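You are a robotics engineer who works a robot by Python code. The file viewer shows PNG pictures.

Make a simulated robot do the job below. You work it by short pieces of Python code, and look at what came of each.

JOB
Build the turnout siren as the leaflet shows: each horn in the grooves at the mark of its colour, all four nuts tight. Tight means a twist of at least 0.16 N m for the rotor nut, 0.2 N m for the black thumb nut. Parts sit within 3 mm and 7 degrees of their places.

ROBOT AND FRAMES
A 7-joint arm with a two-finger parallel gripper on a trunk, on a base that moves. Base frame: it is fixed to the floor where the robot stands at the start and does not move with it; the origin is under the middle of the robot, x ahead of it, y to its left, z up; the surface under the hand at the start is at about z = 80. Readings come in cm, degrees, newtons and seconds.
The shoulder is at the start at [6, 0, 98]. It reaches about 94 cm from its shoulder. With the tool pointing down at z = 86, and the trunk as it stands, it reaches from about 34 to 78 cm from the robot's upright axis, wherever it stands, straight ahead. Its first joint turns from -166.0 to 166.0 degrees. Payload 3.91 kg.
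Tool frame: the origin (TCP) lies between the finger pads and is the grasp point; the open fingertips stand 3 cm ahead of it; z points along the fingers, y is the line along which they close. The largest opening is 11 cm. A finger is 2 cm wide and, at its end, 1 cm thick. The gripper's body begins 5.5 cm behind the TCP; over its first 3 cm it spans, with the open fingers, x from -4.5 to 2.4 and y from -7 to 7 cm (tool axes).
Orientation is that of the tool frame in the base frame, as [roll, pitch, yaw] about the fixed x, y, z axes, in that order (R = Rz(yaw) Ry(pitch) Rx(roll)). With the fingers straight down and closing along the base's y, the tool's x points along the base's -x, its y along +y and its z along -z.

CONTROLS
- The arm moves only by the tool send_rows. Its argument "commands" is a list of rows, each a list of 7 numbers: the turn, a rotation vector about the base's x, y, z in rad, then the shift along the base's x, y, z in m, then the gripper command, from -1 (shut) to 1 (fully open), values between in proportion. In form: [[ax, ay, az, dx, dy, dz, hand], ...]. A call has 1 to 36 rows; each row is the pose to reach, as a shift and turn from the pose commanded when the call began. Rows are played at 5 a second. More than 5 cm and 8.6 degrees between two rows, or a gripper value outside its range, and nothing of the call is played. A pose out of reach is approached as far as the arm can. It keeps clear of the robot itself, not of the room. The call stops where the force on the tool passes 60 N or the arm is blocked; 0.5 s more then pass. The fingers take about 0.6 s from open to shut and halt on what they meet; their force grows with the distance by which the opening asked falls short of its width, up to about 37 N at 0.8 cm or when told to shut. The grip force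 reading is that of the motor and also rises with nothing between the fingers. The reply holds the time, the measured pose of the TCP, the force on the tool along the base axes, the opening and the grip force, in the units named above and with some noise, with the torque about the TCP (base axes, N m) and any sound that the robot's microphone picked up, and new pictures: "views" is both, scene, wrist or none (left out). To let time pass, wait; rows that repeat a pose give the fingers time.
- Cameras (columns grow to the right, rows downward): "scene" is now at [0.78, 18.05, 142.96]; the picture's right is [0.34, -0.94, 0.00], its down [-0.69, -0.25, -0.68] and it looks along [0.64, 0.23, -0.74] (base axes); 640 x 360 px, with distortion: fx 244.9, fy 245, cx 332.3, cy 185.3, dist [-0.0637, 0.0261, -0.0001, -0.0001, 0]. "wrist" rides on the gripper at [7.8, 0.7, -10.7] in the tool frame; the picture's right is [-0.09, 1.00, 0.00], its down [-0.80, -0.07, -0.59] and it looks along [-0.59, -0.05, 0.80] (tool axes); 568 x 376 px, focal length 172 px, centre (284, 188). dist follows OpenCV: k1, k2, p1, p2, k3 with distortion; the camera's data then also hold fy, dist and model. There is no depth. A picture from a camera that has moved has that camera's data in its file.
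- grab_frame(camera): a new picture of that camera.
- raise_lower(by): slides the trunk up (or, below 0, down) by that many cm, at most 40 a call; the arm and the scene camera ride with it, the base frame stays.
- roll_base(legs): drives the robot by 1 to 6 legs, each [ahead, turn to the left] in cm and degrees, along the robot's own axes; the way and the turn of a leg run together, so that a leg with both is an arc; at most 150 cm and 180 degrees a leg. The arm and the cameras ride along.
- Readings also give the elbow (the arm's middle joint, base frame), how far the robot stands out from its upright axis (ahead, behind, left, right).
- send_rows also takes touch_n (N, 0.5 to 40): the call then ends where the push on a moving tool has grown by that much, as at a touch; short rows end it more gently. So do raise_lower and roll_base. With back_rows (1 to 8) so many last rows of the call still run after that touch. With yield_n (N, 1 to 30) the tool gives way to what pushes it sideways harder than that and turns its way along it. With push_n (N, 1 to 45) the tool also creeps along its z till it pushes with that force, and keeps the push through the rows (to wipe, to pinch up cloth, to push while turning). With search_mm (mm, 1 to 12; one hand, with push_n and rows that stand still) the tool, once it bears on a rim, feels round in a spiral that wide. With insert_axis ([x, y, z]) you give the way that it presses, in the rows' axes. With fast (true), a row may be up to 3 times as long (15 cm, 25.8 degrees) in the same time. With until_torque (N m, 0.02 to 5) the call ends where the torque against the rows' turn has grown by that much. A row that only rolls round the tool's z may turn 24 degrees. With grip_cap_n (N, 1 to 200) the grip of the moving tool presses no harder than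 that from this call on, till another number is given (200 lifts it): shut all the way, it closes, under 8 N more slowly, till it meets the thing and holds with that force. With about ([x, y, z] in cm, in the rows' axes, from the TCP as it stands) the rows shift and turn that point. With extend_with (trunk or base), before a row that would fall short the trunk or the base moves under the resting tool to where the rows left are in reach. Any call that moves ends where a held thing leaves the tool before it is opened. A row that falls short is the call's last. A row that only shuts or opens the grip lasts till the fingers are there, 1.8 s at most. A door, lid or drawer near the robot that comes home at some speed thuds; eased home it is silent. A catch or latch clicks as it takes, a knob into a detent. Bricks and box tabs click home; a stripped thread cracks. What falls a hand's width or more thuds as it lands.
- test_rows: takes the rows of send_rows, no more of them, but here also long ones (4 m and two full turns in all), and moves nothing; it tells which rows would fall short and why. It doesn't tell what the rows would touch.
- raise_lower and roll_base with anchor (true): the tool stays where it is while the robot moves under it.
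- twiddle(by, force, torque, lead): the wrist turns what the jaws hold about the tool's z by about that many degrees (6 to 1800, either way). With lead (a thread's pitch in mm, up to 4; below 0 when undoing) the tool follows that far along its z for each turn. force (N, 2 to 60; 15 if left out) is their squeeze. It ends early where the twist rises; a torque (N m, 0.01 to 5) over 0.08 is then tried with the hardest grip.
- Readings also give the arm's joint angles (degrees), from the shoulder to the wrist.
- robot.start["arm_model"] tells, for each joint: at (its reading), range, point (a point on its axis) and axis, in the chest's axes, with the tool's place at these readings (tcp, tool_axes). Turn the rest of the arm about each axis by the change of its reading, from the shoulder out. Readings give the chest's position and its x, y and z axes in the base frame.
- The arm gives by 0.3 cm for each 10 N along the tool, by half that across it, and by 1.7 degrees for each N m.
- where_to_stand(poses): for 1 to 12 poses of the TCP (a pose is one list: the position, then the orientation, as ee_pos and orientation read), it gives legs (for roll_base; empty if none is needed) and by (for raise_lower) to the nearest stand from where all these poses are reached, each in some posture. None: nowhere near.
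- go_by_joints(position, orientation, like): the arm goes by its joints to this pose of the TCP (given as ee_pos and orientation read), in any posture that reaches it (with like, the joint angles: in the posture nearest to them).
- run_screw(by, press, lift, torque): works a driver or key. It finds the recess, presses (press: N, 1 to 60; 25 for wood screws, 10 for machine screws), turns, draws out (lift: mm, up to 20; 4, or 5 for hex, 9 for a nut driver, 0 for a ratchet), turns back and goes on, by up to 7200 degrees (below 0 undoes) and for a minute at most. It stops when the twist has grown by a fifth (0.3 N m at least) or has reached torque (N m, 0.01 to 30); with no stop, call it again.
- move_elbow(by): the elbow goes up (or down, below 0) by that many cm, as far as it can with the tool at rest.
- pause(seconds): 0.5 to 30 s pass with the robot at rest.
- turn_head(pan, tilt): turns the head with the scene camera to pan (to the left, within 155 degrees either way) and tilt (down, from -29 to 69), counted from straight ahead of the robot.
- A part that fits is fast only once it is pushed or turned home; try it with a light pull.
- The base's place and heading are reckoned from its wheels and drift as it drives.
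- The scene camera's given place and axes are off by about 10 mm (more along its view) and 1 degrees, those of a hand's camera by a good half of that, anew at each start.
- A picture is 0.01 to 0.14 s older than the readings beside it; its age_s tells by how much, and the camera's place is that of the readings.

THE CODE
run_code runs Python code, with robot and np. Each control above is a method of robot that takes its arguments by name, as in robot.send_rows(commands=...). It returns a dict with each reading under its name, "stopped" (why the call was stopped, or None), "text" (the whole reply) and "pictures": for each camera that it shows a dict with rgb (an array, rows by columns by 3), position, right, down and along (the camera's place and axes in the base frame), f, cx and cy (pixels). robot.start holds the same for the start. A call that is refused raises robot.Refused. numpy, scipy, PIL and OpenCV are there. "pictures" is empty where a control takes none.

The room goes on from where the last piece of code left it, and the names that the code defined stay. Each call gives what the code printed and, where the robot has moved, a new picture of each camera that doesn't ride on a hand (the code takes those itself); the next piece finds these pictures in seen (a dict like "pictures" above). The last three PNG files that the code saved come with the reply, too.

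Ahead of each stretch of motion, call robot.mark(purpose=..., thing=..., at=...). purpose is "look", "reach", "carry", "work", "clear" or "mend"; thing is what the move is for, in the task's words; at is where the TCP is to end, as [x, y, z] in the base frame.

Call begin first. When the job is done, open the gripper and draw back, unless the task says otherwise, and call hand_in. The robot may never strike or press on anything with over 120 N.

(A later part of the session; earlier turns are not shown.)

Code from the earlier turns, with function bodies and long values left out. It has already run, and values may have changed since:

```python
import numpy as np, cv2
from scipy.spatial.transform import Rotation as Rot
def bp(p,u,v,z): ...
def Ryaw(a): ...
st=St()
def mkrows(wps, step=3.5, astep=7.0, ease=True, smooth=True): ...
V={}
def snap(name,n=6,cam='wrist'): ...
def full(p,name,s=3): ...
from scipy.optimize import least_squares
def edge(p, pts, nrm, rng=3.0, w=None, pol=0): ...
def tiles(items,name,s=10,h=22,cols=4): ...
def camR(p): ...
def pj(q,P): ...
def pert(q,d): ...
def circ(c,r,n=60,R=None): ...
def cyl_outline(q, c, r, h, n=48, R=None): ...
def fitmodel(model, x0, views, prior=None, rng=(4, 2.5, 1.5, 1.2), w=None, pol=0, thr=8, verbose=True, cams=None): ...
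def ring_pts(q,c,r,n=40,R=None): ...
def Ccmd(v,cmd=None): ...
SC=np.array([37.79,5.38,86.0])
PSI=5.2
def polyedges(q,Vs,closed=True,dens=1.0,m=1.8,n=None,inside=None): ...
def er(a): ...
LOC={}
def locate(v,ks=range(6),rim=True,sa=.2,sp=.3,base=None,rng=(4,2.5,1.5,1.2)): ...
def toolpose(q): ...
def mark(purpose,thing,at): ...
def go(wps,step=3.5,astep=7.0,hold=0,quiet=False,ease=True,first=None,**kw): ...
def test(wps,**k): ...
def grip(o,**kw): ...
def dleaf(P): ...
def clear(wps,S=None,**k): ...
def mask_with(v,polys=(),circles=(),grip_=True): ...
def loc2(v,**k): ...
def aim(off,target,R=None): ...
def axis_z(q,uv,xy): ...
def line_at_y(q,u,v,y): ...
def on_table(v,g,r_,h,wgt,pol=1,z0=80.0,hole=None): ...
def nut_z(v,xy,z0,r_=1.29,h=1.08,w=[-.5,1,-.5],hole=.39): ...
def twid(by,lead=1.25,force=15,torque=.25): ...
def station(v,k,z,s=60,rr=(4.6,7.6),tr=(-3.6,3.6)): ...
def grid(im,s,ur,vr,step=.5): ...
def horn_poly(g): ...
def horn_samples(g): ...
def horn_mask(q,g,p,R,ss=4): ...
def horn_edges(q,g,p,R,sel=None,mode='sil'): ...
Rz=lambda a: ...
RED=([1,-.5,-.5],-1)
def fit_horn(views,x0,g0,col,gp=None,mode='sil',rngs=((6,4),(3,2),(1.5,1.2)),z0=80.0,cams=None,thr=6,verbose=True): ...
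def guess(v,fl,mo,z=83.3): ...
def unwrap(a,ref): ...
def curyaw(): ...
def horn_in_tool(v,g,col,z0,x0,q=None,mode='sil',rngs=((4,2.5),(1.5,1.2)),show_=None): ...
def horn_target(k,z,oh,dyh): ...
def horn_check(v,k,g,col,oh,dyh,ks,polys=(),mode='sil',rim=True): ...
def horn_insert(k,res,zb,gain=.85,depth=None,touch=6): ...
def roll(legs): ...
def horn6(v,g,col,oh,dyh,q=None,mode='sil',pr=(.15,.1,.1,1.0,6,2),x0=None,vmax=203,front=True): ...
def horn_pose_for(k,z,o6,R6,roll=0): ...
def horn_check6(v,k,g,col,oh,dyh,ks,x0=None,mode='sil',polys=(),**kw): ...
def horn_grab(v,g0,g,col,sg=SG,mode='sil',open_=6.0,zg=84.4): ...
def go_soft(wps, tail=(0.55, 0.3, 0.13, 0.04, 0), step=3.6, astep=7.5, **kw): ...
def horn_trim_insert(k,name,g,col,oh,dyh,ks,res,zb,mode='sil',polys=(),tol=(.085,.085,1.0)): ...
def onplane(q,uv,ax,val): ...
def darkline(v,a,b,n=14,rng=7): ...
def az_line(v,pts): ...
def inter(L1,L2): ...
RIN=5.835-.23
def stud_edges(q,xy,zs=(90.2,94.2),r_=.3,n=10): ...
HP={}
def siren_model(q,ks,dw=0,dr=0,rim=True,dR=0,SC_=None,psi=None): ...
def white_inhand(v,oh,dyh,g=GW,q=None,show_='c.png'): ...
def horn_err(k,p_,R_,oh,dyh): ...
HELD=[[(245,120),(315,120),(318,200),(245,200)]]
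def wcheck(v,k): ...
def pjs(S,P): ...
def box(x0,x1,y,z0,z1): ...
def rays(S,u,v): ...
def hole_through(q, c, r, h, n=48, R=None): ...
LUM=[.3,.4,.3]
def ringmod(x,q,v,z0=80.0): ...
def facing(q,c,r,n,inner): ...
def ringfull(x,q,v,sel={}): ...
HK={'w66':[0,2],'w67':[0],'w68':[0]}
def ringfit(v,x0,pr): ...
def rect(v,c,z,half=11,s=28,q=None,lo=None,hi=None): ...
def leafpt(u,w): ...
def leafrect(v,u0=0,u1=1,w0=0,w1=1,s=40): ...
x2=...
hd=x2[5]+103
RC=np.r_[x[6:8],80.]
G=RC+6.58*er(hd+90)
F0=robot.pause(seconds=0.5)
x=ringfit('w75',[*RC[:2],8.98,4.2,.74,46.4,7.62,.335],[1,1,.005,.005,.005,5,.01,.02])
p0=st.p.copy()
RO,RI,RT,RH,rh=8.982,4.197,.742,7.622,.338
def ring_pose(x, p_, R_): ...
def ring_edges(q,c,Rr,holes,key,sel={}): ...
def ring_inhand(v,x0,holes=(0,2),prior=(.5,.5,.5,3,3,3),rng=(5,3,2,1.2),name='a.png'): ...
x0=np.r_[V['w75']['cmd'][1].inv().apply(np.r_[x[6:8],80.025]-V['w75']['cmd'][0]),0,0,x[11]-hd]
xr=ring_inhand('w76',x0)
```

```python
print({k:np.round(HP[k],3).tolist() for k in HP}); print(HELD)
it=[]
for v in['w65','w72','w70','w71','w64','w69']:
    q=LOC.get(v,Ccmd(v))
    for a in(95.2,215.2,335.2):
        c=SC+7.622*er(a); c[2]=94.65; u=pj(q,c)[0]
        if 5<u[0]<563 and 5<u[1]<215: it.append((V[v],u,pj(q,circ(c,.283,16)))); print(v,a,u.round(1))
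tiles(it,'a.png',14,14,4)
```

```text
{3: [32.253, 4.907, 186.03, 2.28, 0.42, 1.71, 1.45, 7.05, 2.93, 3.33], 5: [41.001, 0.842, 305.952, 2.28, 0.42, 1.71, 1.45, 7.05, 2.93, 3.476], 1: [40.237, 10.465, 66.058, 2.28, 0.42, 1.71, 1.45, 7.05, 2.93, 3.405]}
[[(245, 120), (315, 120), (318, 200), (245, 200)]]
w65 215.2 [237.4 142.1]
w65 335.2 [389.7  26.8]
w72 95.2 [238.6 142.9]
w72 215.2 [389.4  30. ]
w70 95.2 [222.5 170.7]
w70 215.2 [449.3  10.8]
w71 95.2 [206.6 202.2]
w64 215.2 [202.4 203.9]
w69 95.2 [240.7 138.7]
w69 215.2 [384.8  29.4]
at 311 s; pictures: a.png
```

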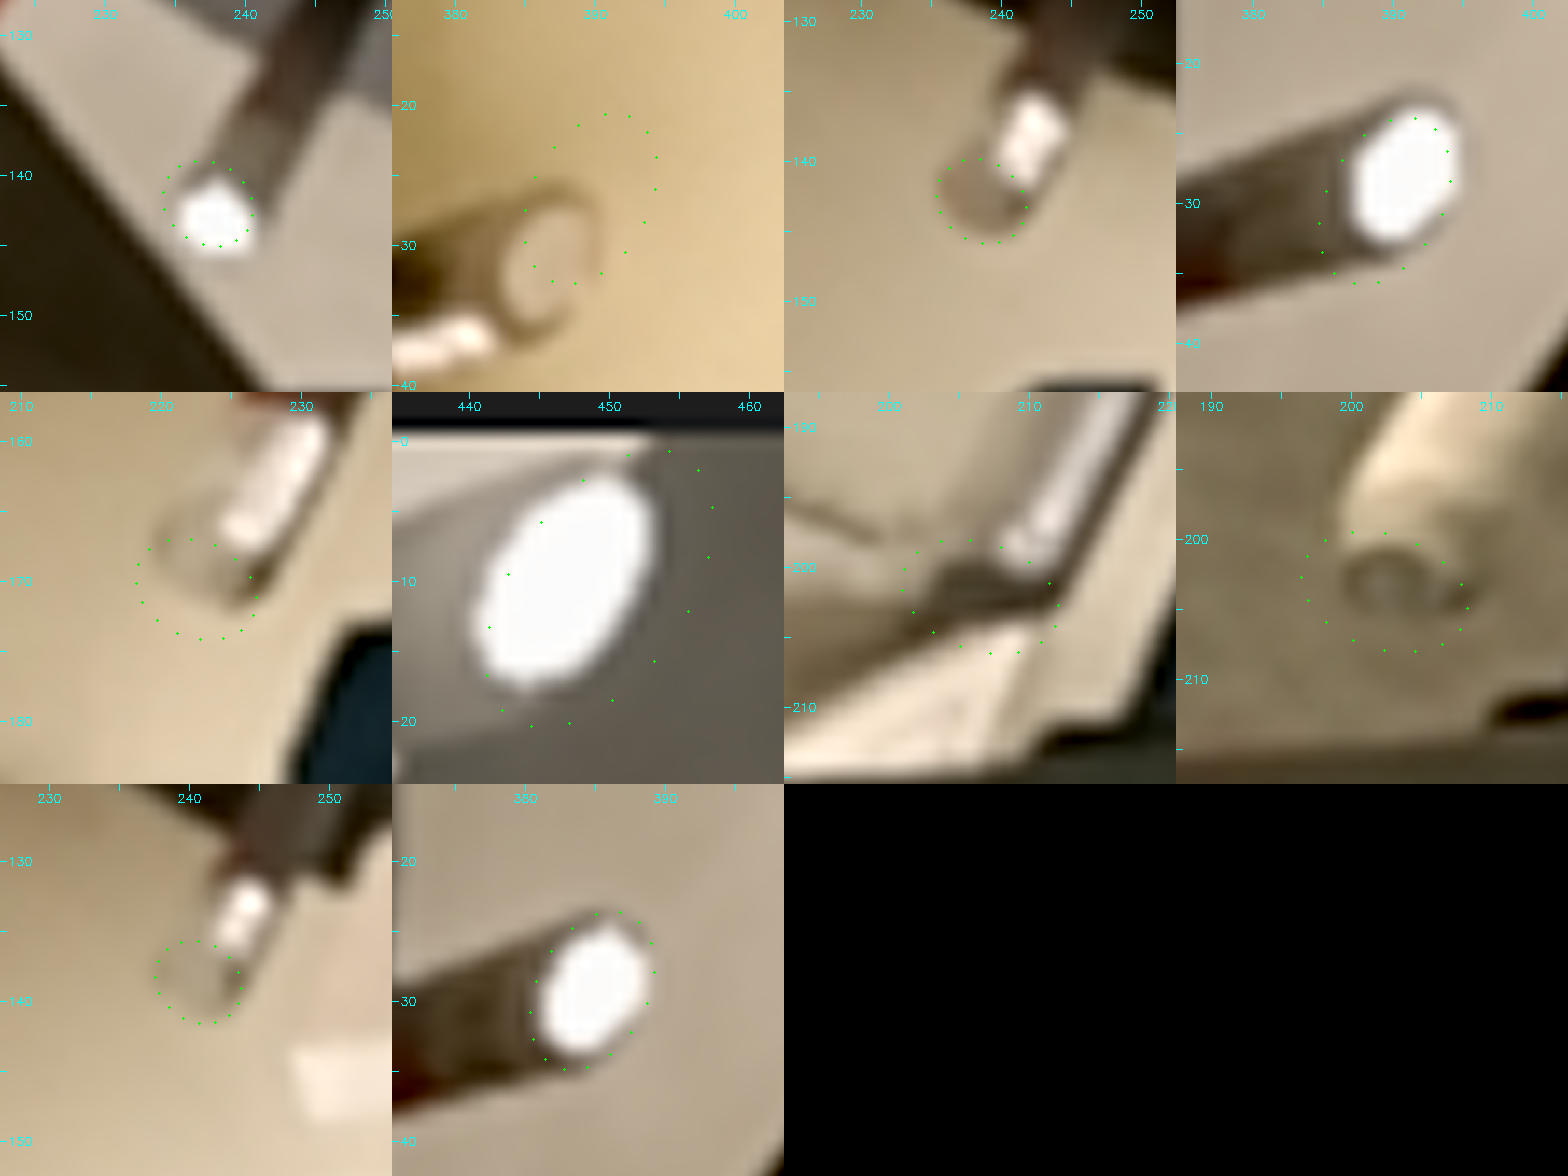

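```python
def horn_top(q,k,x,g,n=12):
    P=horn_poly(g)[3:7]; X=np.r_[x[:2],x[3]]+Rz(x[2]).apply(np.c_[P,np.zeros(4)])
    return polyedges(q,X,closed=False,n=n,inside=X.mean(0))
GRs=[2.28,.42,1.71,1.45,7.05,2.93]; GWs6=[2.31,.46,1.74,1.43,5.1,2.53]
VW={'w65':dict(h=[3,4,5],s=[1,2],tops=[1,2]),'w72':dict(h=[1,2,3],s=[0,1],tops=[1]),'w69':dict(h=[1,3],s=[0,1],tops=[1]),'w70':dict(h=[1,3],s=[0,1],tops=[1]),'w63':dict(h=[3,5],s=[1,2],tops=[]),'w64':dict(h=[3,5],s=[1],tops=[])}
vs=list(VW); hk=[1,2,3,4,5]
def joint(x,q,v):
    i=vs.index(v); q=pert(q,x[6*i:6*i+6]); y=x[6*len(vs):]; out=[ring_pts(q,SC-[0,0,.1],10.02+y[20],90)+([1/3,1/3,1/3],1)]
    for k in VW[v]['h']:
        j=hk.index(k); out.append(horn_top(q,k,y[4*j:4*j+4],GRs if k%2 else GWs6)+(RED if k%2 else (None,0)))
    for s in VW[v]['s']:
        c=SC+7.622*er(95.2+120*s+y[21]); out.append(stud_edges(q,c,(91.0,94.1),y[22],14)+(None,0))
        if s in VW[v]['tops']: out.append(ring_pts(q,np.r_[c[:2],y[23]],y[24],16)+(LUM,-1))
    return out
y0=[]
for k in hk: y0+= [*HP[k][:3],86.1+HP[k][9]] if k%2 else [*(SC+RIN*er(PSI+60*k))[:2],PSI+60*k,89.45]
y0+=[-.03,0,.283,94.55,.22]
x0=[];cams={}
for v in vs:
    EXTRA={'horns':[k for k in VW[v]['h'] if k%2],'studs':[95.2+120*s for s in VW[v]['s']]}
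    mask_with(v,polys=HELD if v not in('w65','w72') else []); cams[v]=locate(v,ks=[]); d=Rot.from_matrix(camR(cams[v])@camR(Ccmd(v)).T).as_rotvec()
    x0+=list(np.degrees(d))+list(cams[v]['position']-Ccmd(v)['position'])
x0=np.r_[x0,y0]
for i in range(len(vs)):   # keep the tilt near the commanded one
    pass
pr=([.12,.12,.15,.3,.3,.3]*len(vs))+[.03,.03,.3,.08]*5+[.03,.3,.02,.2,.03]
xj=fitmodel(joint,x0,vs,prior=pr,cams={v:Ccmd(v) for v in vs},rng=(3,2,1.2),verbose=False)
print(xj[:6*len(vs)].reshape(-1,6).round(2)); y=xj[6*len(vs):]; print(y[:20].reshape(5,4).round(3),np.array(y0[:20]).reshape(5,4).round(3),y[20:].round(3))
tiles([(V['w65'],(284,100),fitmodel.last['w65'])],'a.png',5,130)
```

```text
fit [ 0.087 -0.101 -0.123  0.104  0.142  0.236  0.05  -0.05  -0.024] 
  sd [0.076 0.132 0.064 0.059 0.025 0.023 0.05  0.05  0.012] n 116 med 0.14
fit [ 0.131  0.013 -0.2   -0.021  0.003 -0.116  0.05  -0.05  -0.021] 
  sd [0.123 0.077 0.038 0.032 0.05  0.028 0.05  0.05  0.013] n 117 med 0.11
fit [-0.025  0.02  -0.082  0.039  0.058  0.09   0.05  -0.05  -0.019] 
  sd [0.126 0.087 0.037 0.037 0.053 0.028 0.05  0.05  0.015] n 98 med 0.09
fit [ 0.039  0.021 -0.205  0.001  0.     0.101  0.05  -0.05  -0.032] 
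  sd [0.098 0.058 0.032 0.019 0.031 0.021 0.05  0.05  0.012] n 105 med 0.13
fit [ 0.337 -0.678  0.113 -0.29   0.063 -0.179  0.05  -0.05  -0.107] 
  sd [0.09  0.128 0.045 0.043 0.02  0.015 0.05  0.05  0.014] n 107 med 0.2
fit [ 0.454 -0.809  0.169 -0.253 -0.015  0.024  0.05  -0.05  -0.113] 
  sd [0.114 0.12  0.047 0.035 0.023 0.014 0.05  0.05  0.012] n 85 med 0.26
[[ 0.21 -0.55  0.08 -0.06  0.1   0.07]
 [ 0.29 -0.23 -0.21 -0.12 -0.09 -0.36]
 [ 0.18 -0.29 -0.1  -0.09 -0.06 -0.16]
 [ 0.12 -0.12 -0.19 -0.05 -0.05 -0.07]
 [ 0.15  0.04  0.04 -0.08  0.11 -0.29]
 [ 0.18  0.22 -0.04  0.01  0.03 -0.09]]
[[ 40.13   10.352  65.841  89.501]
 [ 34.616   9.81  125.177  89.398]
 [ 32.342   4.809 184.834  89.59 ]
 [ 35.494   0.248 245.153  89.243]
 [ 41.055   0.755 306.13   89.285]] [[ 40.237  10.465  66.058  89.505]
 [ 34.559   9.96  125.2    89.45 ]
 [ 32.253   4.907 186.03   89.43 ]
 [ 35.439   0.292 245.2    89.45 ]
 [ 41.001   0.842 305.952  89.576]] [-0.121  0.094  0.284 94.528  0.213]
at 311 s; pictures: a.png
```

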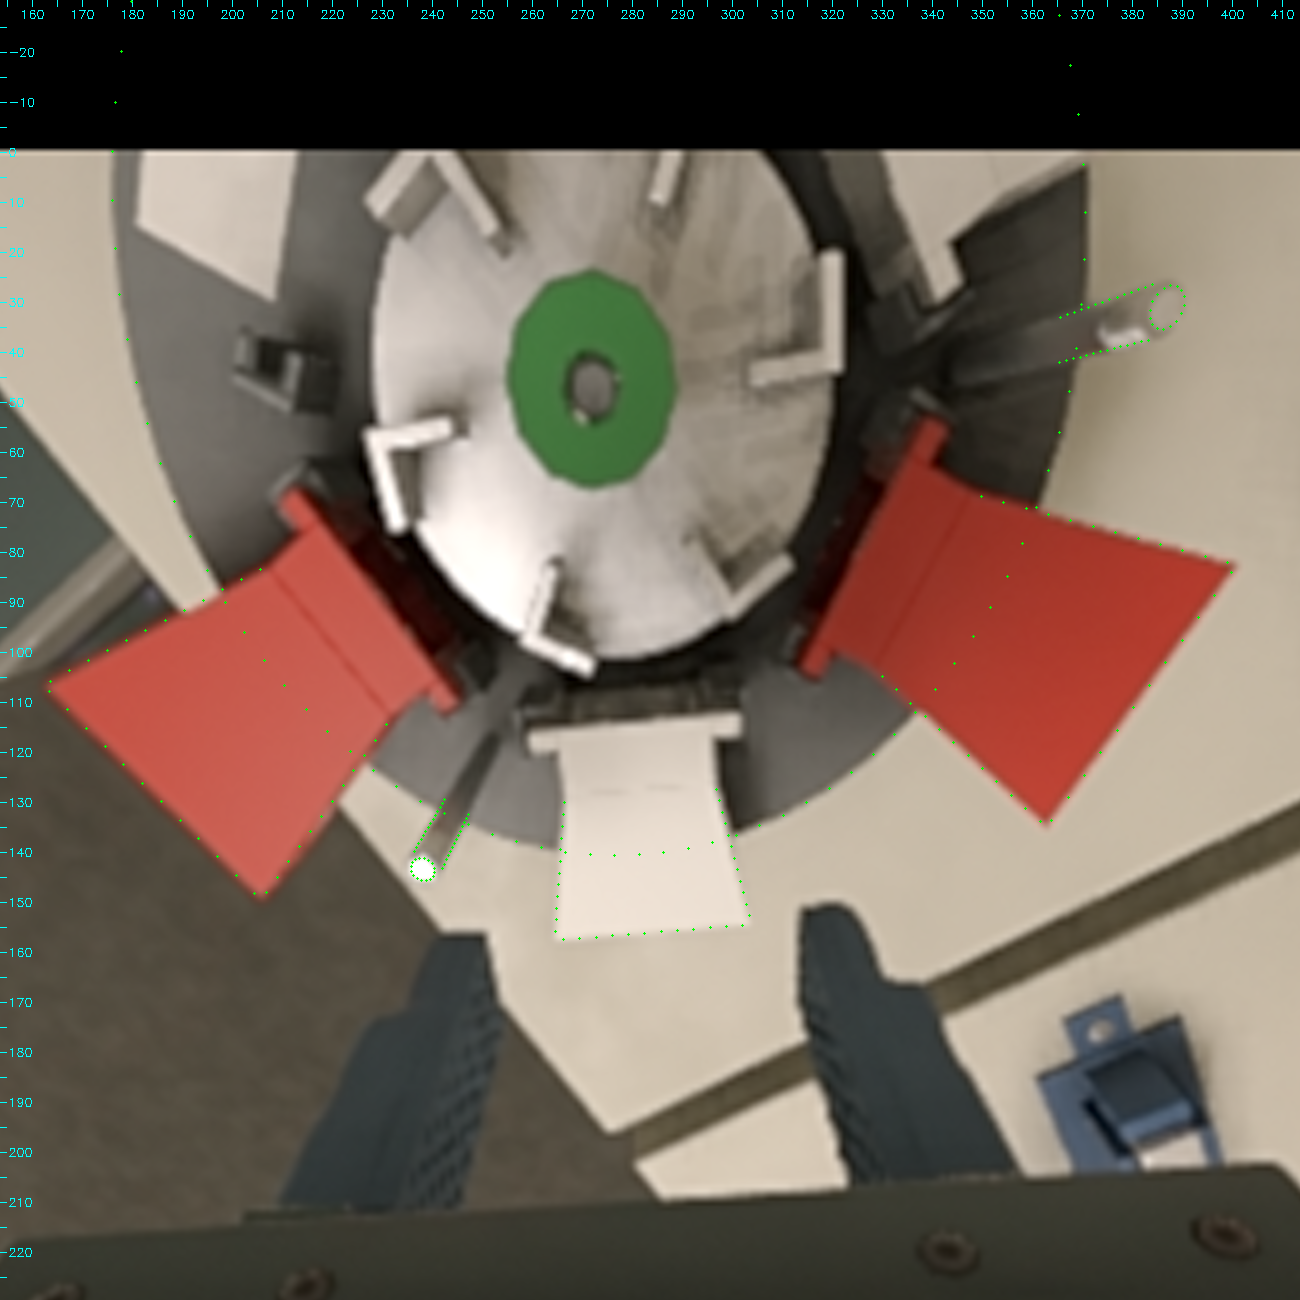

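```python
def ring_target(z,xr,ang=-24.8+0.05):
    R=Ryaw(ang-xr[5]); return np.r_[SC[:2],z]-R.apply(xr[:3]),R
T,R=ring_target(96.6,xr); print(T,np.degrees(np.arctan2(*(-R.apply([1,0,0]))[1::-1])))
wp=[([67.5,42,93.5],Ryaw(146)),([67,29,99],Ryaw(133)),([59,17,102],Ryaw(114)),([45,10,102.5],Ryaw(94)),(T+[2,0.4,1.6],Ryaw(81)),(T,R)]
clear(wp,step=3.6,astep=6)
rows,poses=mkrows(wp,3.6,6); m=[]
for p,R_,o in poses:
    c,Rr=ring_pose(xr,p,R_); P=circ(c,RO,60,Rr); m.append((round(float(dleaf(P).min()),1),round(float(85-P[:,0].max()),1),round(float(c[2]),1),c[:2].round().tolist()))
print(m); test(wp,step=3.6,astep=6)
```

```text
[31.37167806  6.67395218 99.70367993] 78.1902360648066
20 rows; reach 42.3 60.3 {'leaflet': (6.7, 'hand', [62.0, 22.0, 101.0]), 'leftwall': (25.7, 'hand', [67.0, 46.0, 89.0]), 'backwall': (8.8, 'hand', [67.0, 41.0, 94.0])}
[(17.5, 5.8, 86.4, [70.0, 52.0]), (16.8, 5.3, 88.9, [71.0, 49.0]), (16.1, 4.8, 90.9, [71.0, 46.0]), (15.6, 4.7, 92.3, [71.0, 43.0]), (15.0, 4.5, 93.7, [72.0, 39.0]), (14.5, 4.4, 95.0, [72.0, 36.0]), (13.5, 4.8, 96.2, [71.0, 32.0]), (11.8, 6.4, 96.9, [70.0, 29.0]), (10.2, 8.0, 97.6, [68.0, 26.0]), (9.1, 9.7, 98.3, [66.0, 22.0]), (8.5, 11.6, 98.9, [64.0, 19.0]), (7.5, 14.5, 99.0, [61.0, 17.0]), (7.2, 17.5, 99.1, [59.0, 15.0]), (7.5, 20.6, 99.3, [55.0, 13.0]), (8.6, 23.6, 99.4, [52.0, 11.0]), (9.8, 26.9, 99.1, [49.0, 10.0]), (11.2, 30.3, 98.8, [46.0, 8.0]), (12.9, 33.7, 98.4, [42.0, 7.0]), (14.8, 37.0, 97.6, [39.0, 6.0]), (15.4, 38.2, 96.6, [38.0, 5.0])]
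20 every row is in reach
at 311 s; pictures: scene
```

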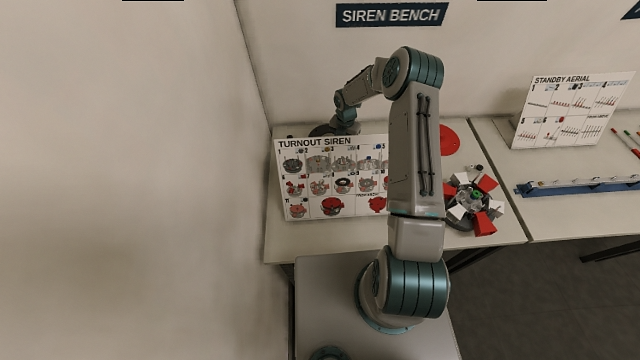

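```python
wp=[([67.5,42,93.5],Ryaw(146)),([67,29,99],Ryaw(132)),([59,17,102],Ryaw(110)),([41,9,101],Ryaw(84))]
r=go(wp,step=3.6,astep=6); print(r['elbow'])
snap('w77'); full(V['w77'],'b.png'); xr2=ring_inhand('w77',xr)
```

```text
t 314.4 stop: None | pos [41.06, 9.98, 100.96] ori [179.8, -0.1, -95.6] F [0.2, -0.2, -2.2] T [0.03, 0.11, 0.01] open 4.84 ff 36.9 q [56.7, 30.8, 12.6, 112.6, -10.7, 37.8, -119.3]
    ["joints allow a turn about the tool's z of: [350.0, -100.0]"]
    cmd [ 41.   9. 101.] err [-0.1   0.07 -0.04] [-0.08  0.21 -0.  ] chest [1.71, 41.96, 116.2]
[21.57, 24.42, 147.1]
fit [  -0.046   -6.559    3.106    0.125   -0.46  -102.884] 
  sd [0.003 0.007 0.012 0.092 0.101 0.103] n 141 med 0.14
at 314 s; pictures: scene, b.png, a.png
```

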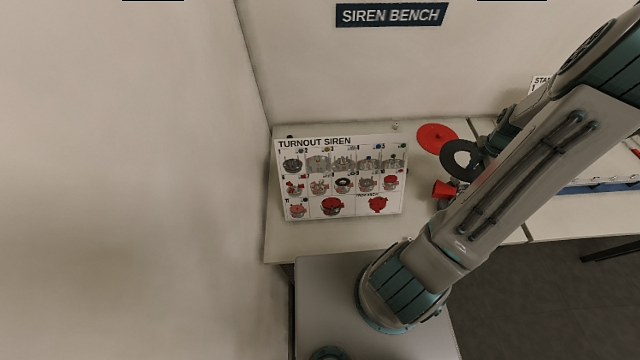

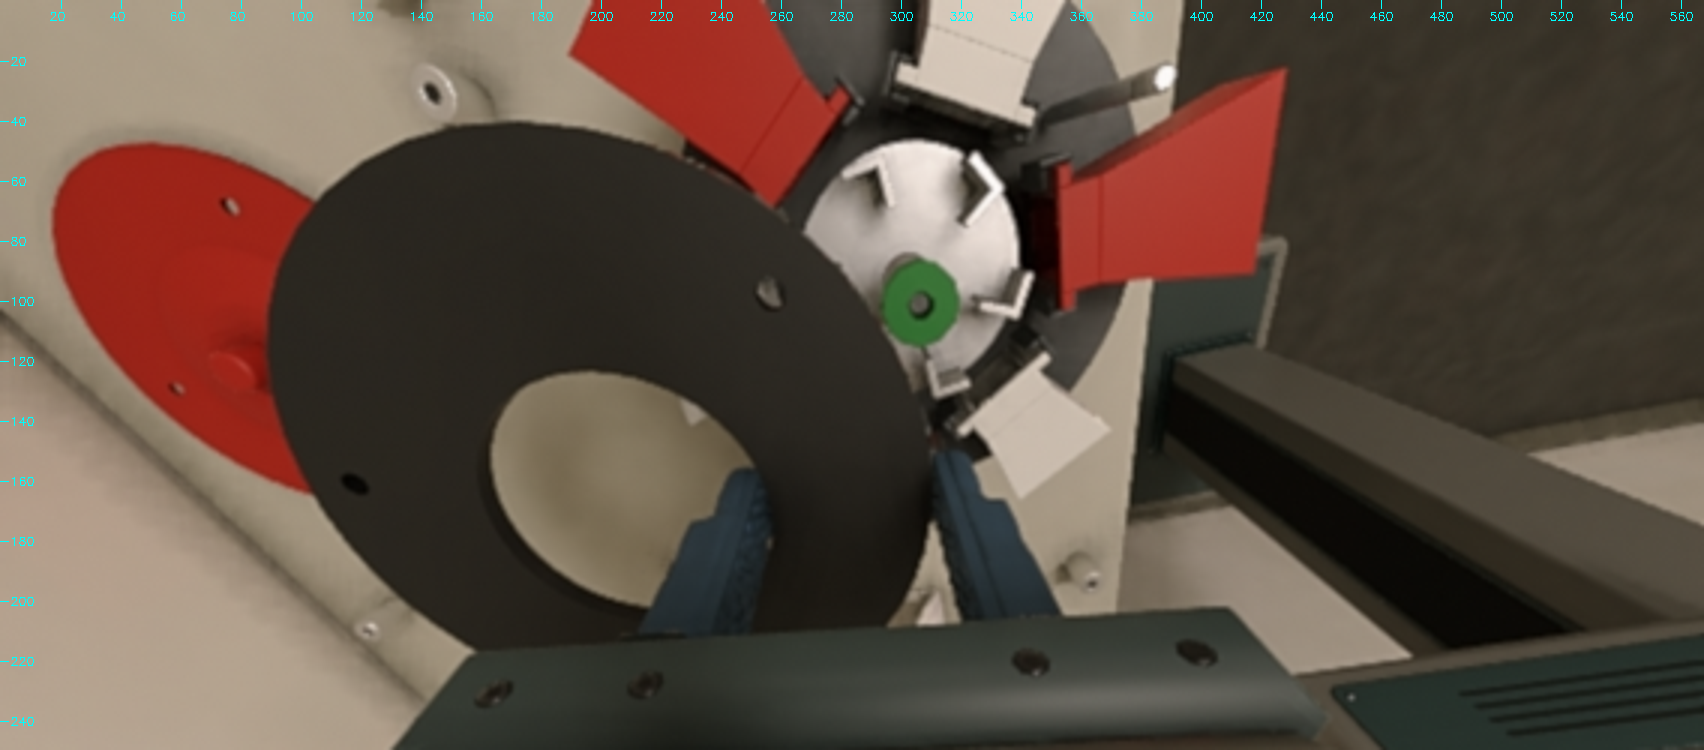

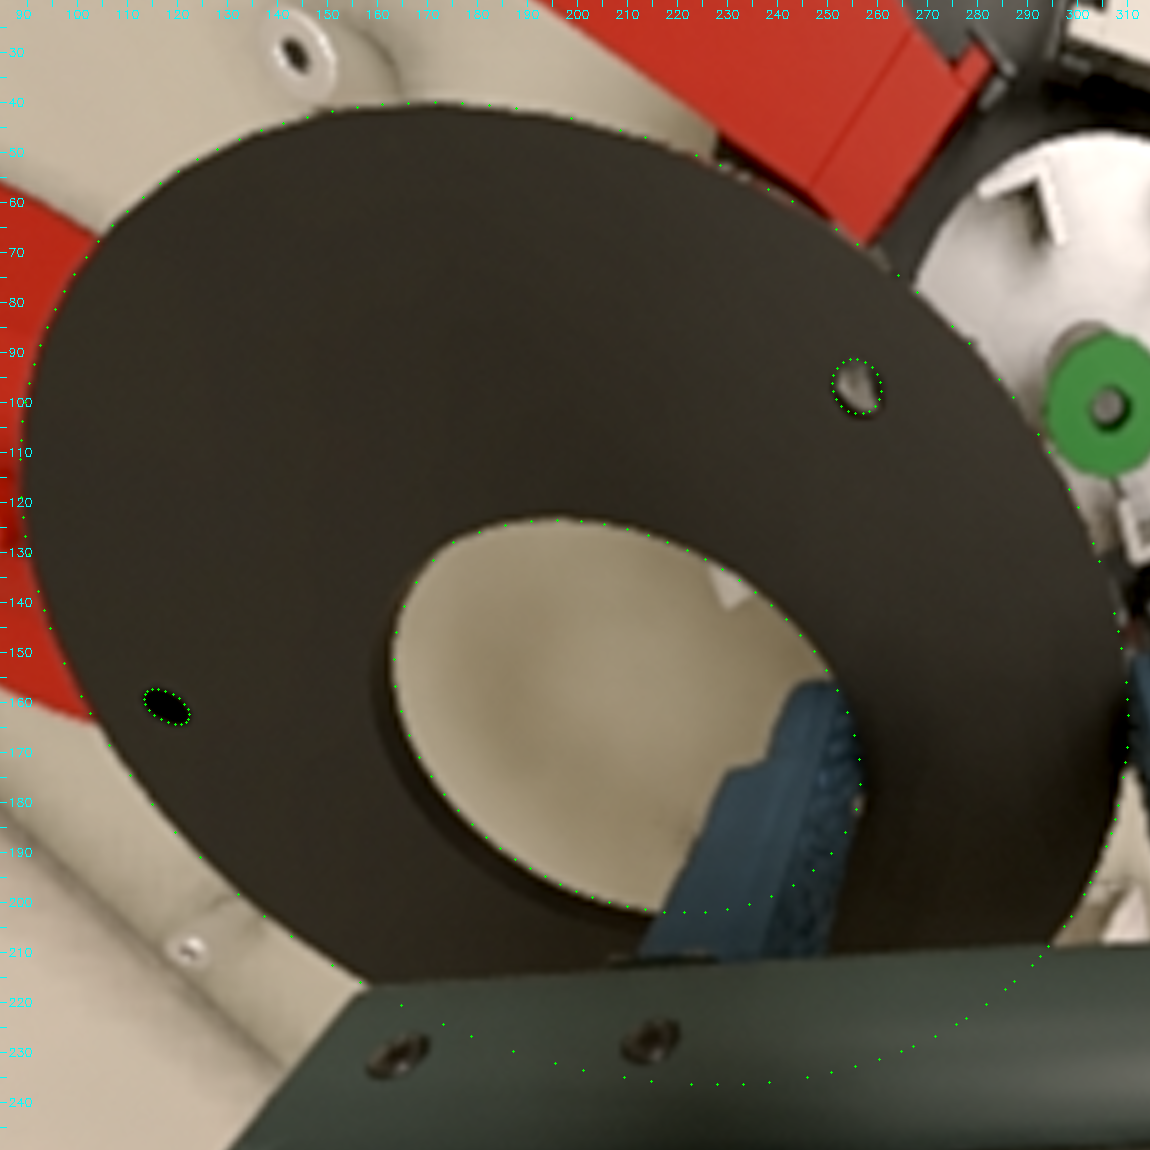

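```python
GRN=([-.5,1,-.5],-1)
def disk(v,c,r_,q=None,w=LUM,pol=-1,n=20,thr=5):
    q=q or Ccmd(v); m=V[v].get('mask'); V[v]['mask']=np.zeros((376,568),np.uint8)
    x=fitmodel(lambda x,q,v:[ring_pts(q,[x[0],x[1],c[2]],x[2],n)+(w,pol)],[c[0],c[1],r_],[v],prior=[1,1,.1],cams={v:q},rng=(3,2,1.2),thr=thr,verbose=False); V[v]['mask']=m; return x
q=Ccmd('w77'); c=bp(q,387.5,24.5,94.55); s1=disk('w77',c,.22); P1=fitmodel.last['w77']; print(s1,SC+7.622*er(215.2))
c=bp(q,306.3,100.5,92.35); s0=disk('w77',c,1.6,w=GRN[0],n=36); P0=fitmodel.last['w77']; print(s0,SC)
d=s1[:2]-s0[:2]; print(np.linalg.norm(d),np.degrees(np.arctan2(d[1],d[0]))%360)
tiles([(V['w77'],(387,25),P1),(V['w77'],(306,100),P0)],'a.png',14,20)
for v in['w65','w72','w69']:
    q=Ccmd(v); s=disk(v,np.r_[SC[:2],92.35],1.6,w=GRN[0],n=36,q=LOC[v]); print(v,s.round(3))
```

```text
[31.5242089   1.05795496  0.22781642] [31.56172158  0.98643289 86.        ]
[37.83570995  5.44322235  1.30681646] [37.79  5.38 86.  ]
7.685415769250956 214.79179610991162
w65 [37.79  5.38  1.6 ]
w72 [37.79  5.38  1.6 ]
w69 [37.79  5.38  1.6 ]
at 314 s; pictures: a.png
```

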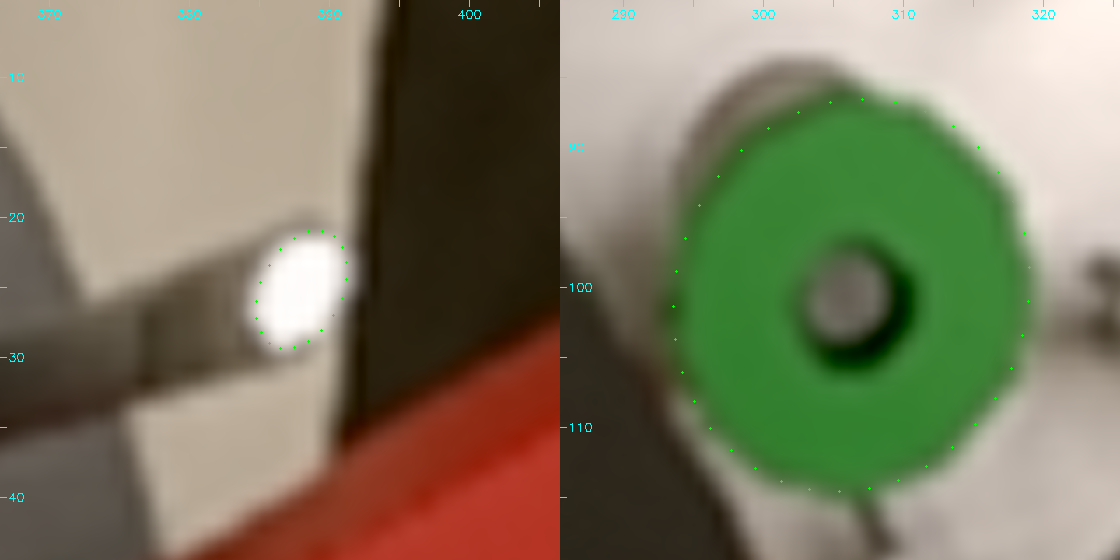

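```python
xr=(xr+xr2)/2
T,R=ring_target(95.2,xr); T=T+[0,0.06,0]
r=go_soft([(T+[2.5,0.6,2.0],Ryaw(79.5)),(T,R)],step=2.6)
snap('w78',n=10); full(V['w78'],'b.png'); xr2=ring_inhand('w78',xr)
q=Ccmd('w78'); c,Rr=ring_pose(xr,*toolpose(q)); print(c)
s=SC+7.622*er(215.2); s[2]=94.55
tiles([(V['w78'],(256,96),np.vstack([pj(q,circ(s,.215,16))])),(V['w78'],(256,96),[]),(V['w76'],(256,96),[])],'c.png',26,10)
```

```text
t 316.8 stop: None | pos [31.37, 7.63, 98.16] ori [180.0, 0.3, -101.5] F [0.9, -0.9, -1.5] T [0.02, 0.14, -0.02] open 4.84 ff 37.3 q [65.6, 29.5, 8.8, 121.9, -8.6, 29.3, -126.5]
    ["joints allow a turn about the tool's z of: [360.0, -100.0]"]
    cmd [31.37  6.74 98.31] err [-0.18  0.05 -0.15] [ 0.29 -0.06 -0.06] chest [1.82, 42.04, 116.33]
fit [  -0.051   -6.556    3.106    0.145   -0.319 -102.984] 
  sd [0.003 0.006 0.012 0.08  0.103 0.061] n 146 med 0.13
[37.79  5.44 95.2 ]
at 317 s; pictures: scene, b.png, a.png, c.png
```

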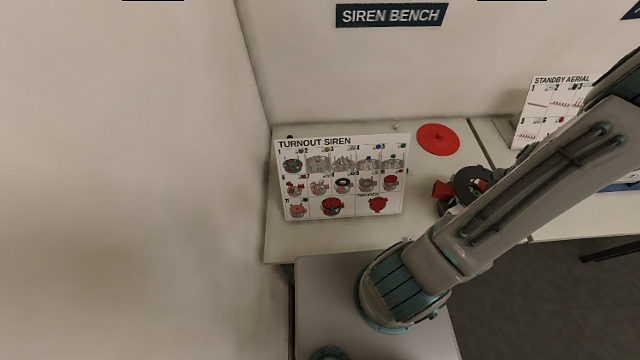

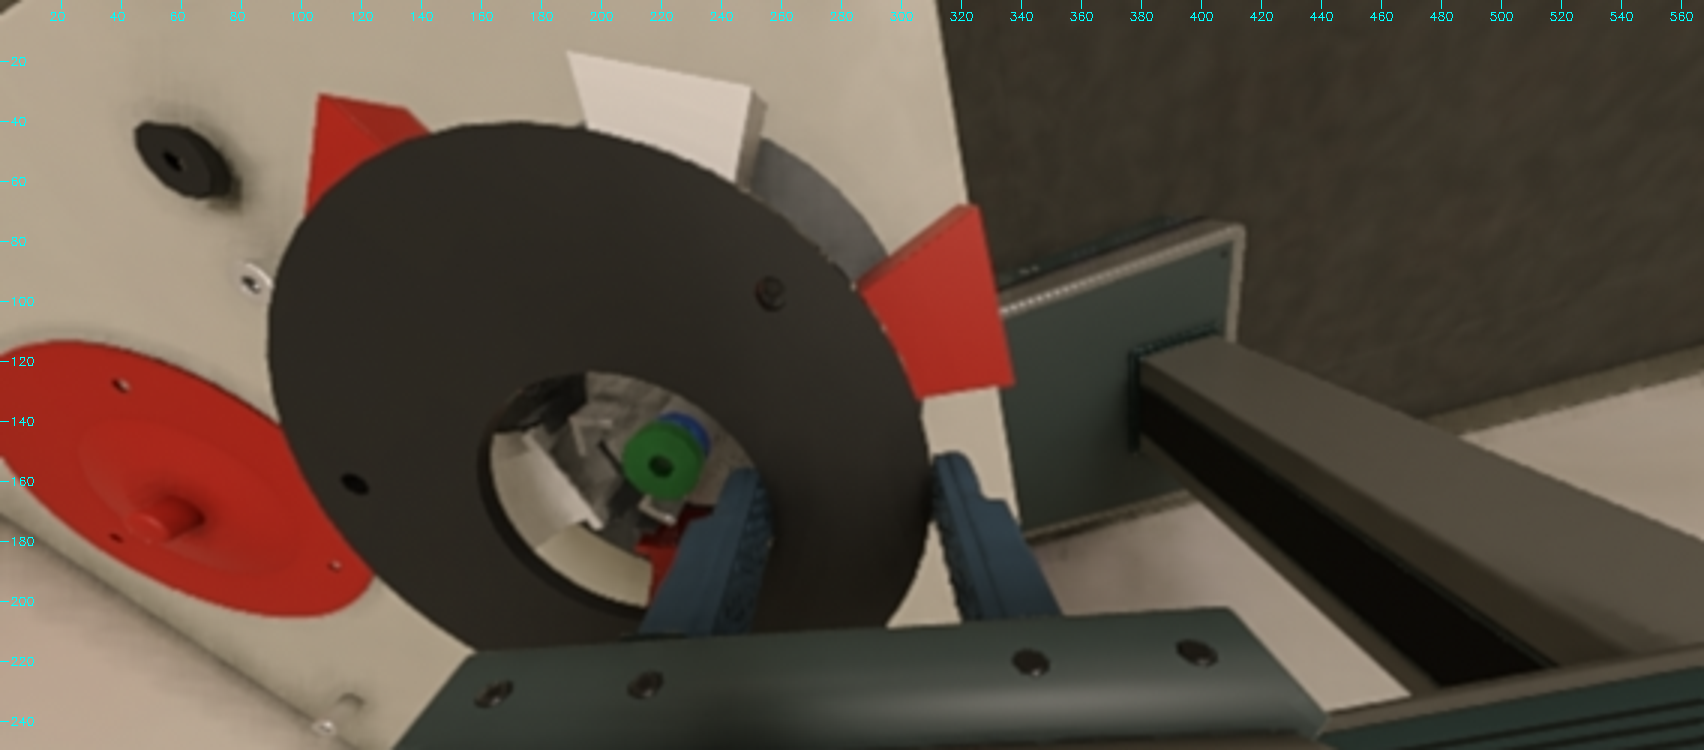

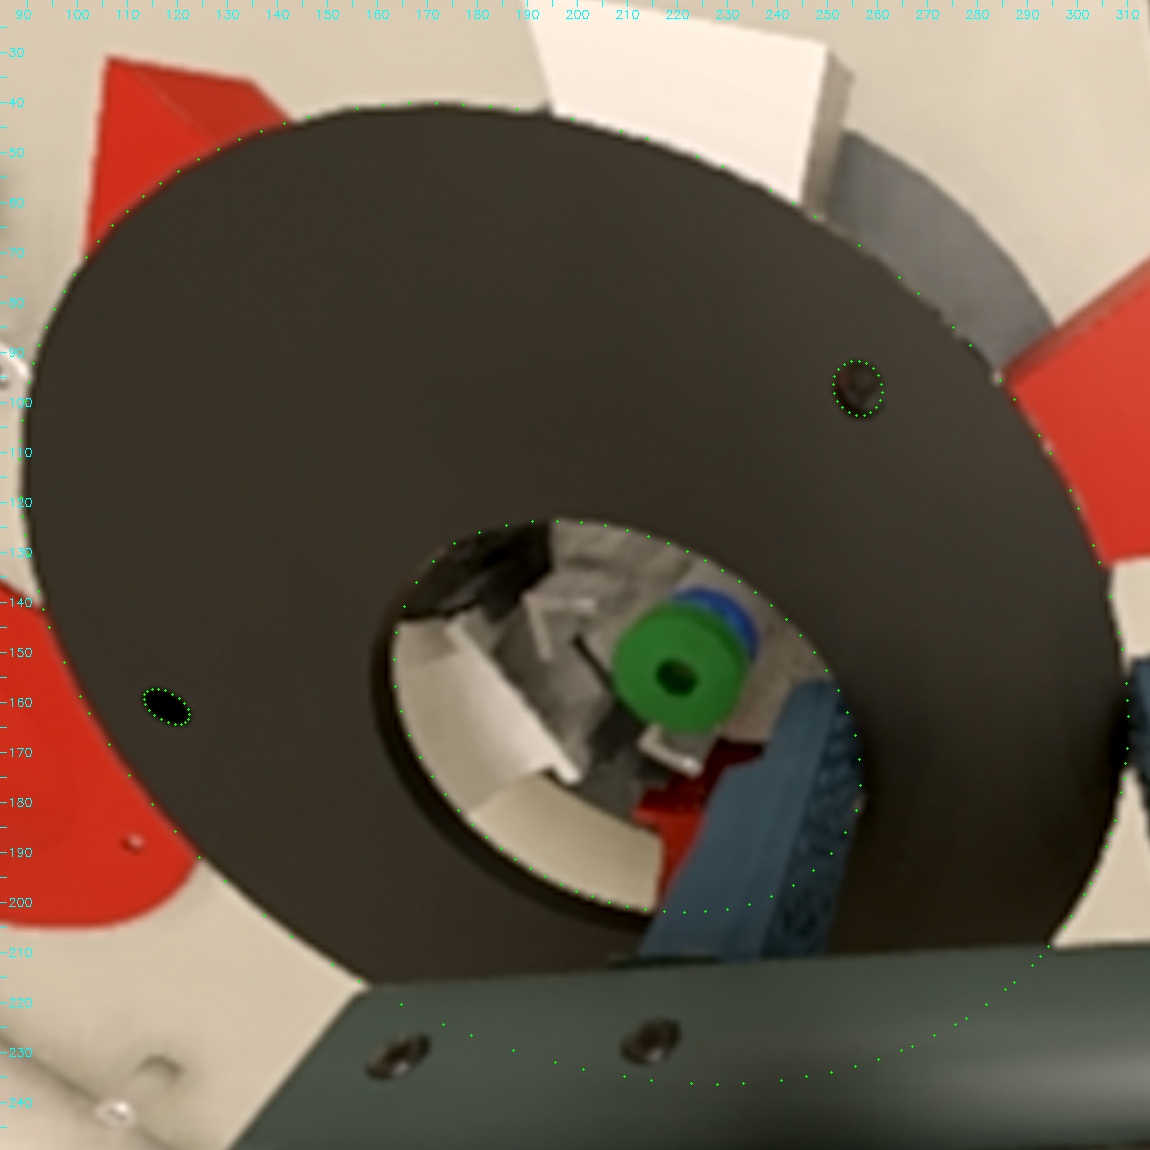

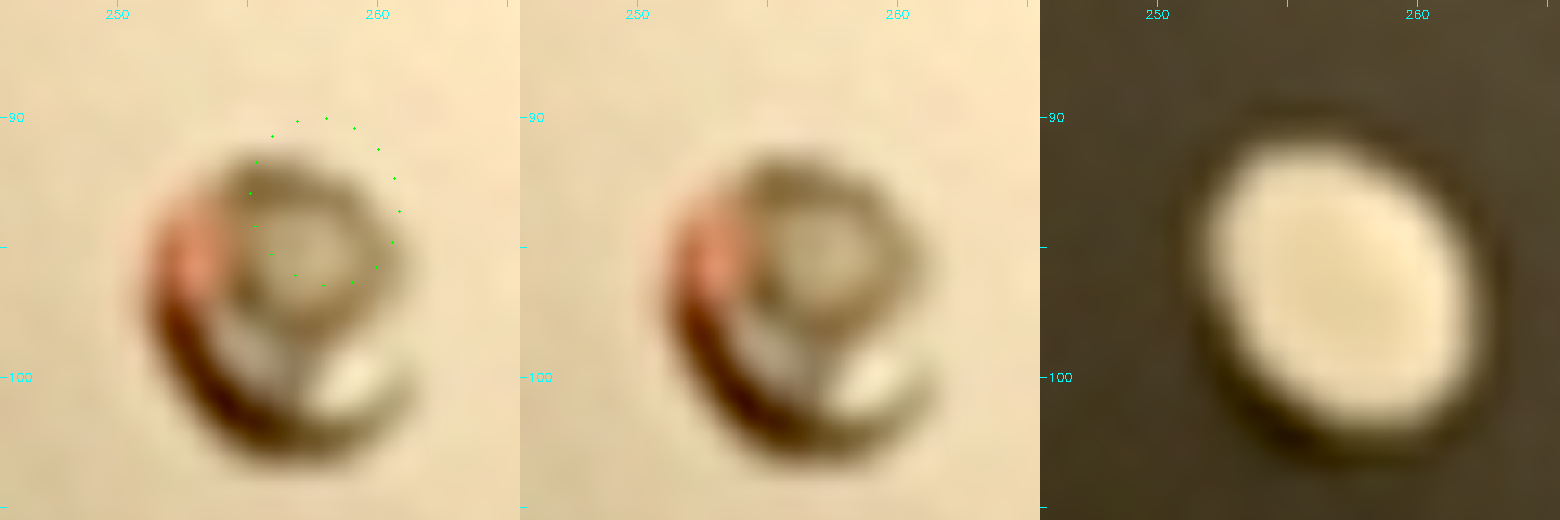

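```python
q=Ccmd('w78'); c,Rr=ring_pose(xr,*toolpose(q))
h=c+Rr.apply(RH*er(240)); print('ideal stud px',pj(q,np.r_[h[:2],94.55]), 'seen ->',bp(q,257.9,94.6,94.55)[:2]-h[:2])
def nutfit(v,g,q=None,z=92.35,h=1.05,r_=1.27):
    q=q or Ccmd(v); V[v]['mask']=np.zeros((376,568),np.uint8)
    return fitmodel(lambda x,q,v:[cyl_outline(q,[x[0],x[1],z-h],x[2],h)+GRN],[g[0],g[1],r_],[v],prior=[1,1,.1],cams={v:q},rng=(3,2,1.2),thr=3)
for v in['w77','w78']: x=nutfit(v,SC); 
for v in['w65','w72','w69']: x=nutfit(v,SC,LOC[v])
# horn corners, seen in w77 and here
V['w78']['mask']=None
P=pj(q,circ(c,RO+.25,60,Rr)); mask_with('w78',polys=[P],grip_=True)
EXTRA={'horns':[3],'studs':[]}
q2,p_,R_=loc2('w78',ks=[],sa=.1); tiles([(V['w78'],(220,100),fitmodel.last['w78'])],'a.png',5,125)
```

```text
ideal stud px [[258.21567173  94.09176   ]] seen -> [0.03543205 0.02507738]
fit [37.804  5.504  1.267] 
  sd [0.009 0.008 0.006] n 48 med 0.12
fit [37.999  5.502  1.295] 
  sd [0.01  0.009 0.006] n 48 med 0.12
fit [37.814  5.384  1.283] 
  sd [0.006 0.005 0.004] n 48 med 0.14
fit [37.787  5.375  1.287] 
  sd [0.005 0.005 0.004] n 48 med 0.12
fit [37.8    5.39   1.287] 
  sd [0.006 0.005 0.004] n 48 med 0.14
fit [-0.004 -0.001  0.056 -0.031  0.016 -0.247  0.05  -0.05  -0.09 ] 
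  sd [0.099 0.099 0.132 0.043 0.041 0.086 0.05  0.05  0.027] n 36 med 0.16
w78 tool - cmd [-0.04  0.02 -0.25] [-0.   -0.    0.06]
at 317 s; pictures: a.png
```

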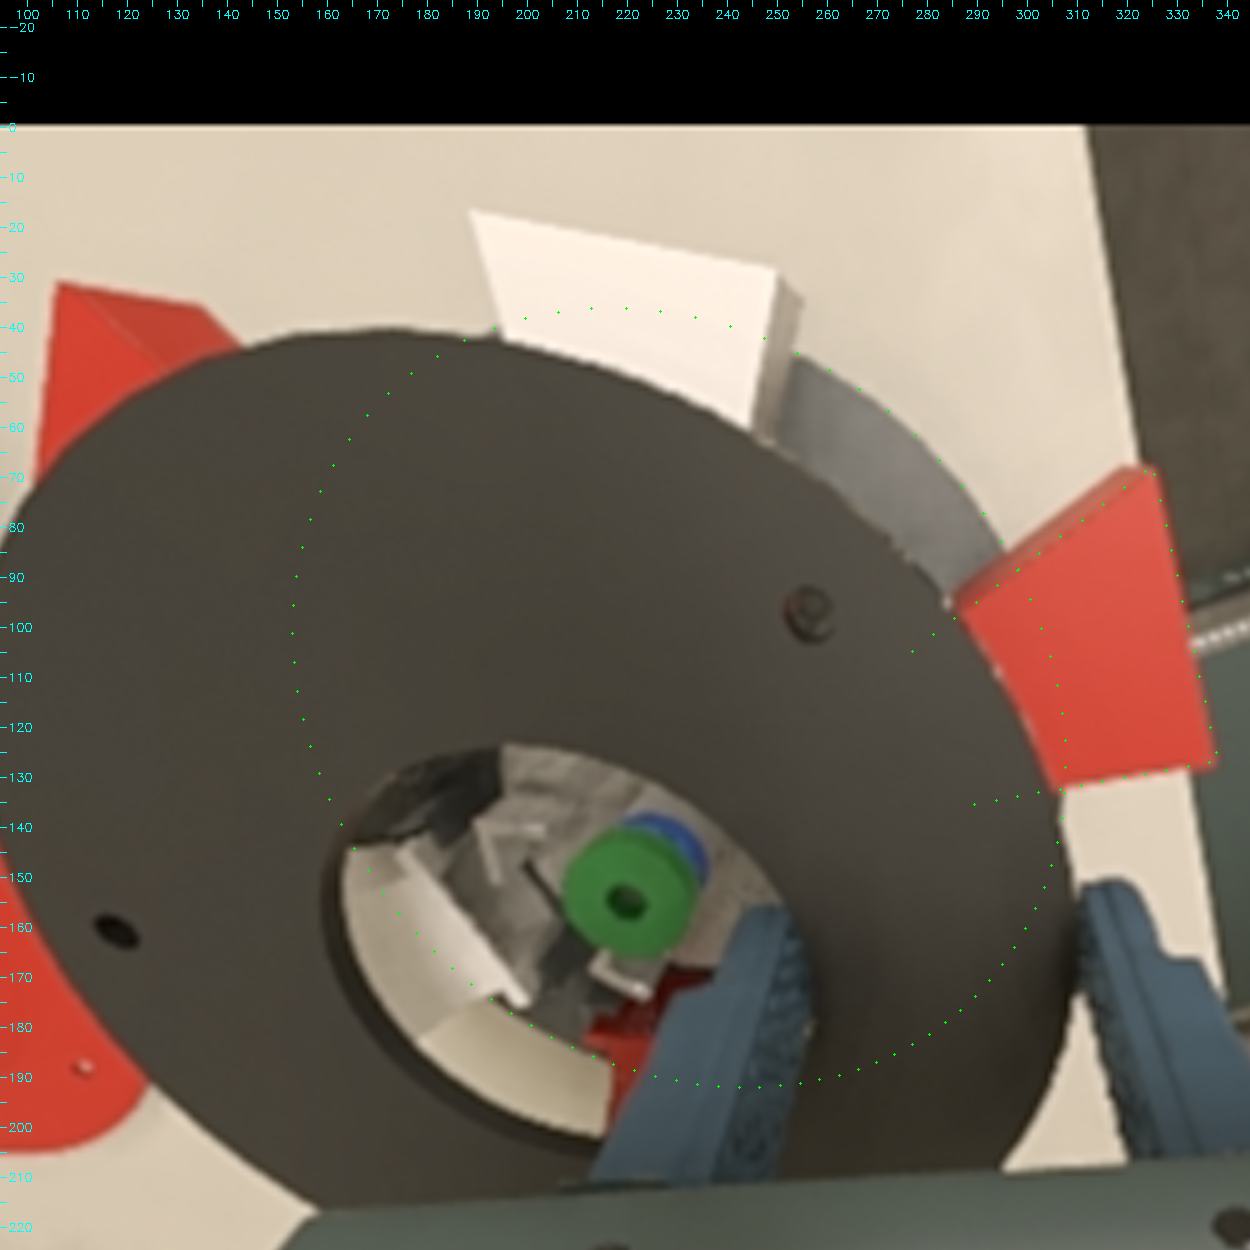

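```python
def table_edge(v,segs,q=None):
    q=q or Ccmd(v); P=[]
    for a,b in segs:
        a,b=np.array(a,float),np.array(b,float); n=int(np.linalg.norm(b-a)/2); pts=a+(b-a)*np.linspace(0,1,n)[:,None]; N=np.array([(b-a)[1],-(b-a)[0]]); N/=np.linalg.norm(N); N=np.tile(N,(n,1))
        o,g=edge(V[v],pts,N,3.0,LUM,0); pts=pts+o[:,None]*N; P+=[bp(q,*u,80.)[:2] for u,gg in zip(pts,g) if gg>10]
    P=np.array(P); s=least_squares(lambda c:P[:,0]-c[0]-c[1]*(P[:,1]-5),[23,0],loss='cauchy',f_scale=.02); r=s.fun
    print(v,'x at y=5: %.3f  dir %.2f  span %.0f..%.0f  med %.3f'%(s.x[0],-np.degrees(np.arctan(s.x[1])),P[:,1].min(),P[:,1].max(),np.median(abs(r))))
table_edge('w77',[((393.5,3),(392.3,14)),((383.5,97),(372.5,198))])
table_edge('w78',[((311.5,3),(321.5,64)),((333,133),(338,168))])
table_edge('w72',[((429,3),(380,71)),((346,119),(325,148)),((309,171),(281,207))])
table_edge('w69',[((426,3),(378,70)),((342,118),(321,148))])
table_edge('w65',[((117,3),(180,78)),((224,133),(240,152)),((257,174),(272,192))])
table_edge('w65',[((117,3),(180,78)),((224,133),(240,152)),((257,174),(272,192))],LOC['w65'])
table_edge('w72',[((429,3),(380,71)),((346,119),(325,148)),((309,171),(281,207))],LOC['w72'])
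```

```text
w77 x at y=5: 24.243  dir 1.69  span -2..32  med 0.017
w78 x at y=5: 24.085  dir 1.78  span -5..19  med 0.008
w72 x at y=5: 24.069  dir 1.79  span -8..30  med 0.006
w69 x at y=5: 24.088  dir 1.67  span -8..14  med 0.005
w65 x at y=5: 24.019  dir 1.43  span -15..18  med 0.006
w65 x at y=5: 24.081  dir 1.35  span -14..19  med 0.006
w72 x at y=5: 24.091  dir 1.64  span -8..30  med 0.006
at 317 s; pictures: none, as the robot has not moved
```

```python
p1=st.p+[0.02,0,-0.15]; R1=Rz(0.05)*st.R
r=go([(p1,R1),(p1-[0,0,1.25],)],step=.1,ease=False,touch_n=2.5)
snap('w79',n=8); xr2=ring_inhand('w79',xr); print(st.p)
tiles([(V['w79'],(256,96),[]),(V['w79'],(118,161),[])],'c.png',26,10)
```

```text
t 318.8 stop: stopped in row 8: the force on the tool changed by as much as was asked; the commanded pose now lies on the row's line, as far along as the tool got | pos [31.43, 7.5, 97.76] ori [180.0, 0.3, -101.5] F [0.2, 0.1, -1.3] T [0.02, 0.13, 0.04] open 4.84 ff 37.5 q [65.5, 30.2, 8.7, 121.9, -8.8, 28.6, -126.3]
    ["joints allow a turn about the tool's z of: [360.0, -100.0]", "stopped in row 8: the force on the tool changed by as much as was asked; the commanded pose now lies on the row's line, as far along as the tool got"]
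    cmd [31.39  6.74 97.76] err [-0.14 -0.08  0.  ] [ 0.29 -0.06 -0.11] chest [1.82, 42.03, 116.33]
fit [  -0.052   -6.553    3.107    0.161   -0.316 -102.981] 
  sd [0.003 0.007 0.012 0.08  0.106 0.07 ] n 145 med 0.14
[31.38676467  6.73879048 97.75983369]
at 319 s; pictures: scene, a.png, c.png
```

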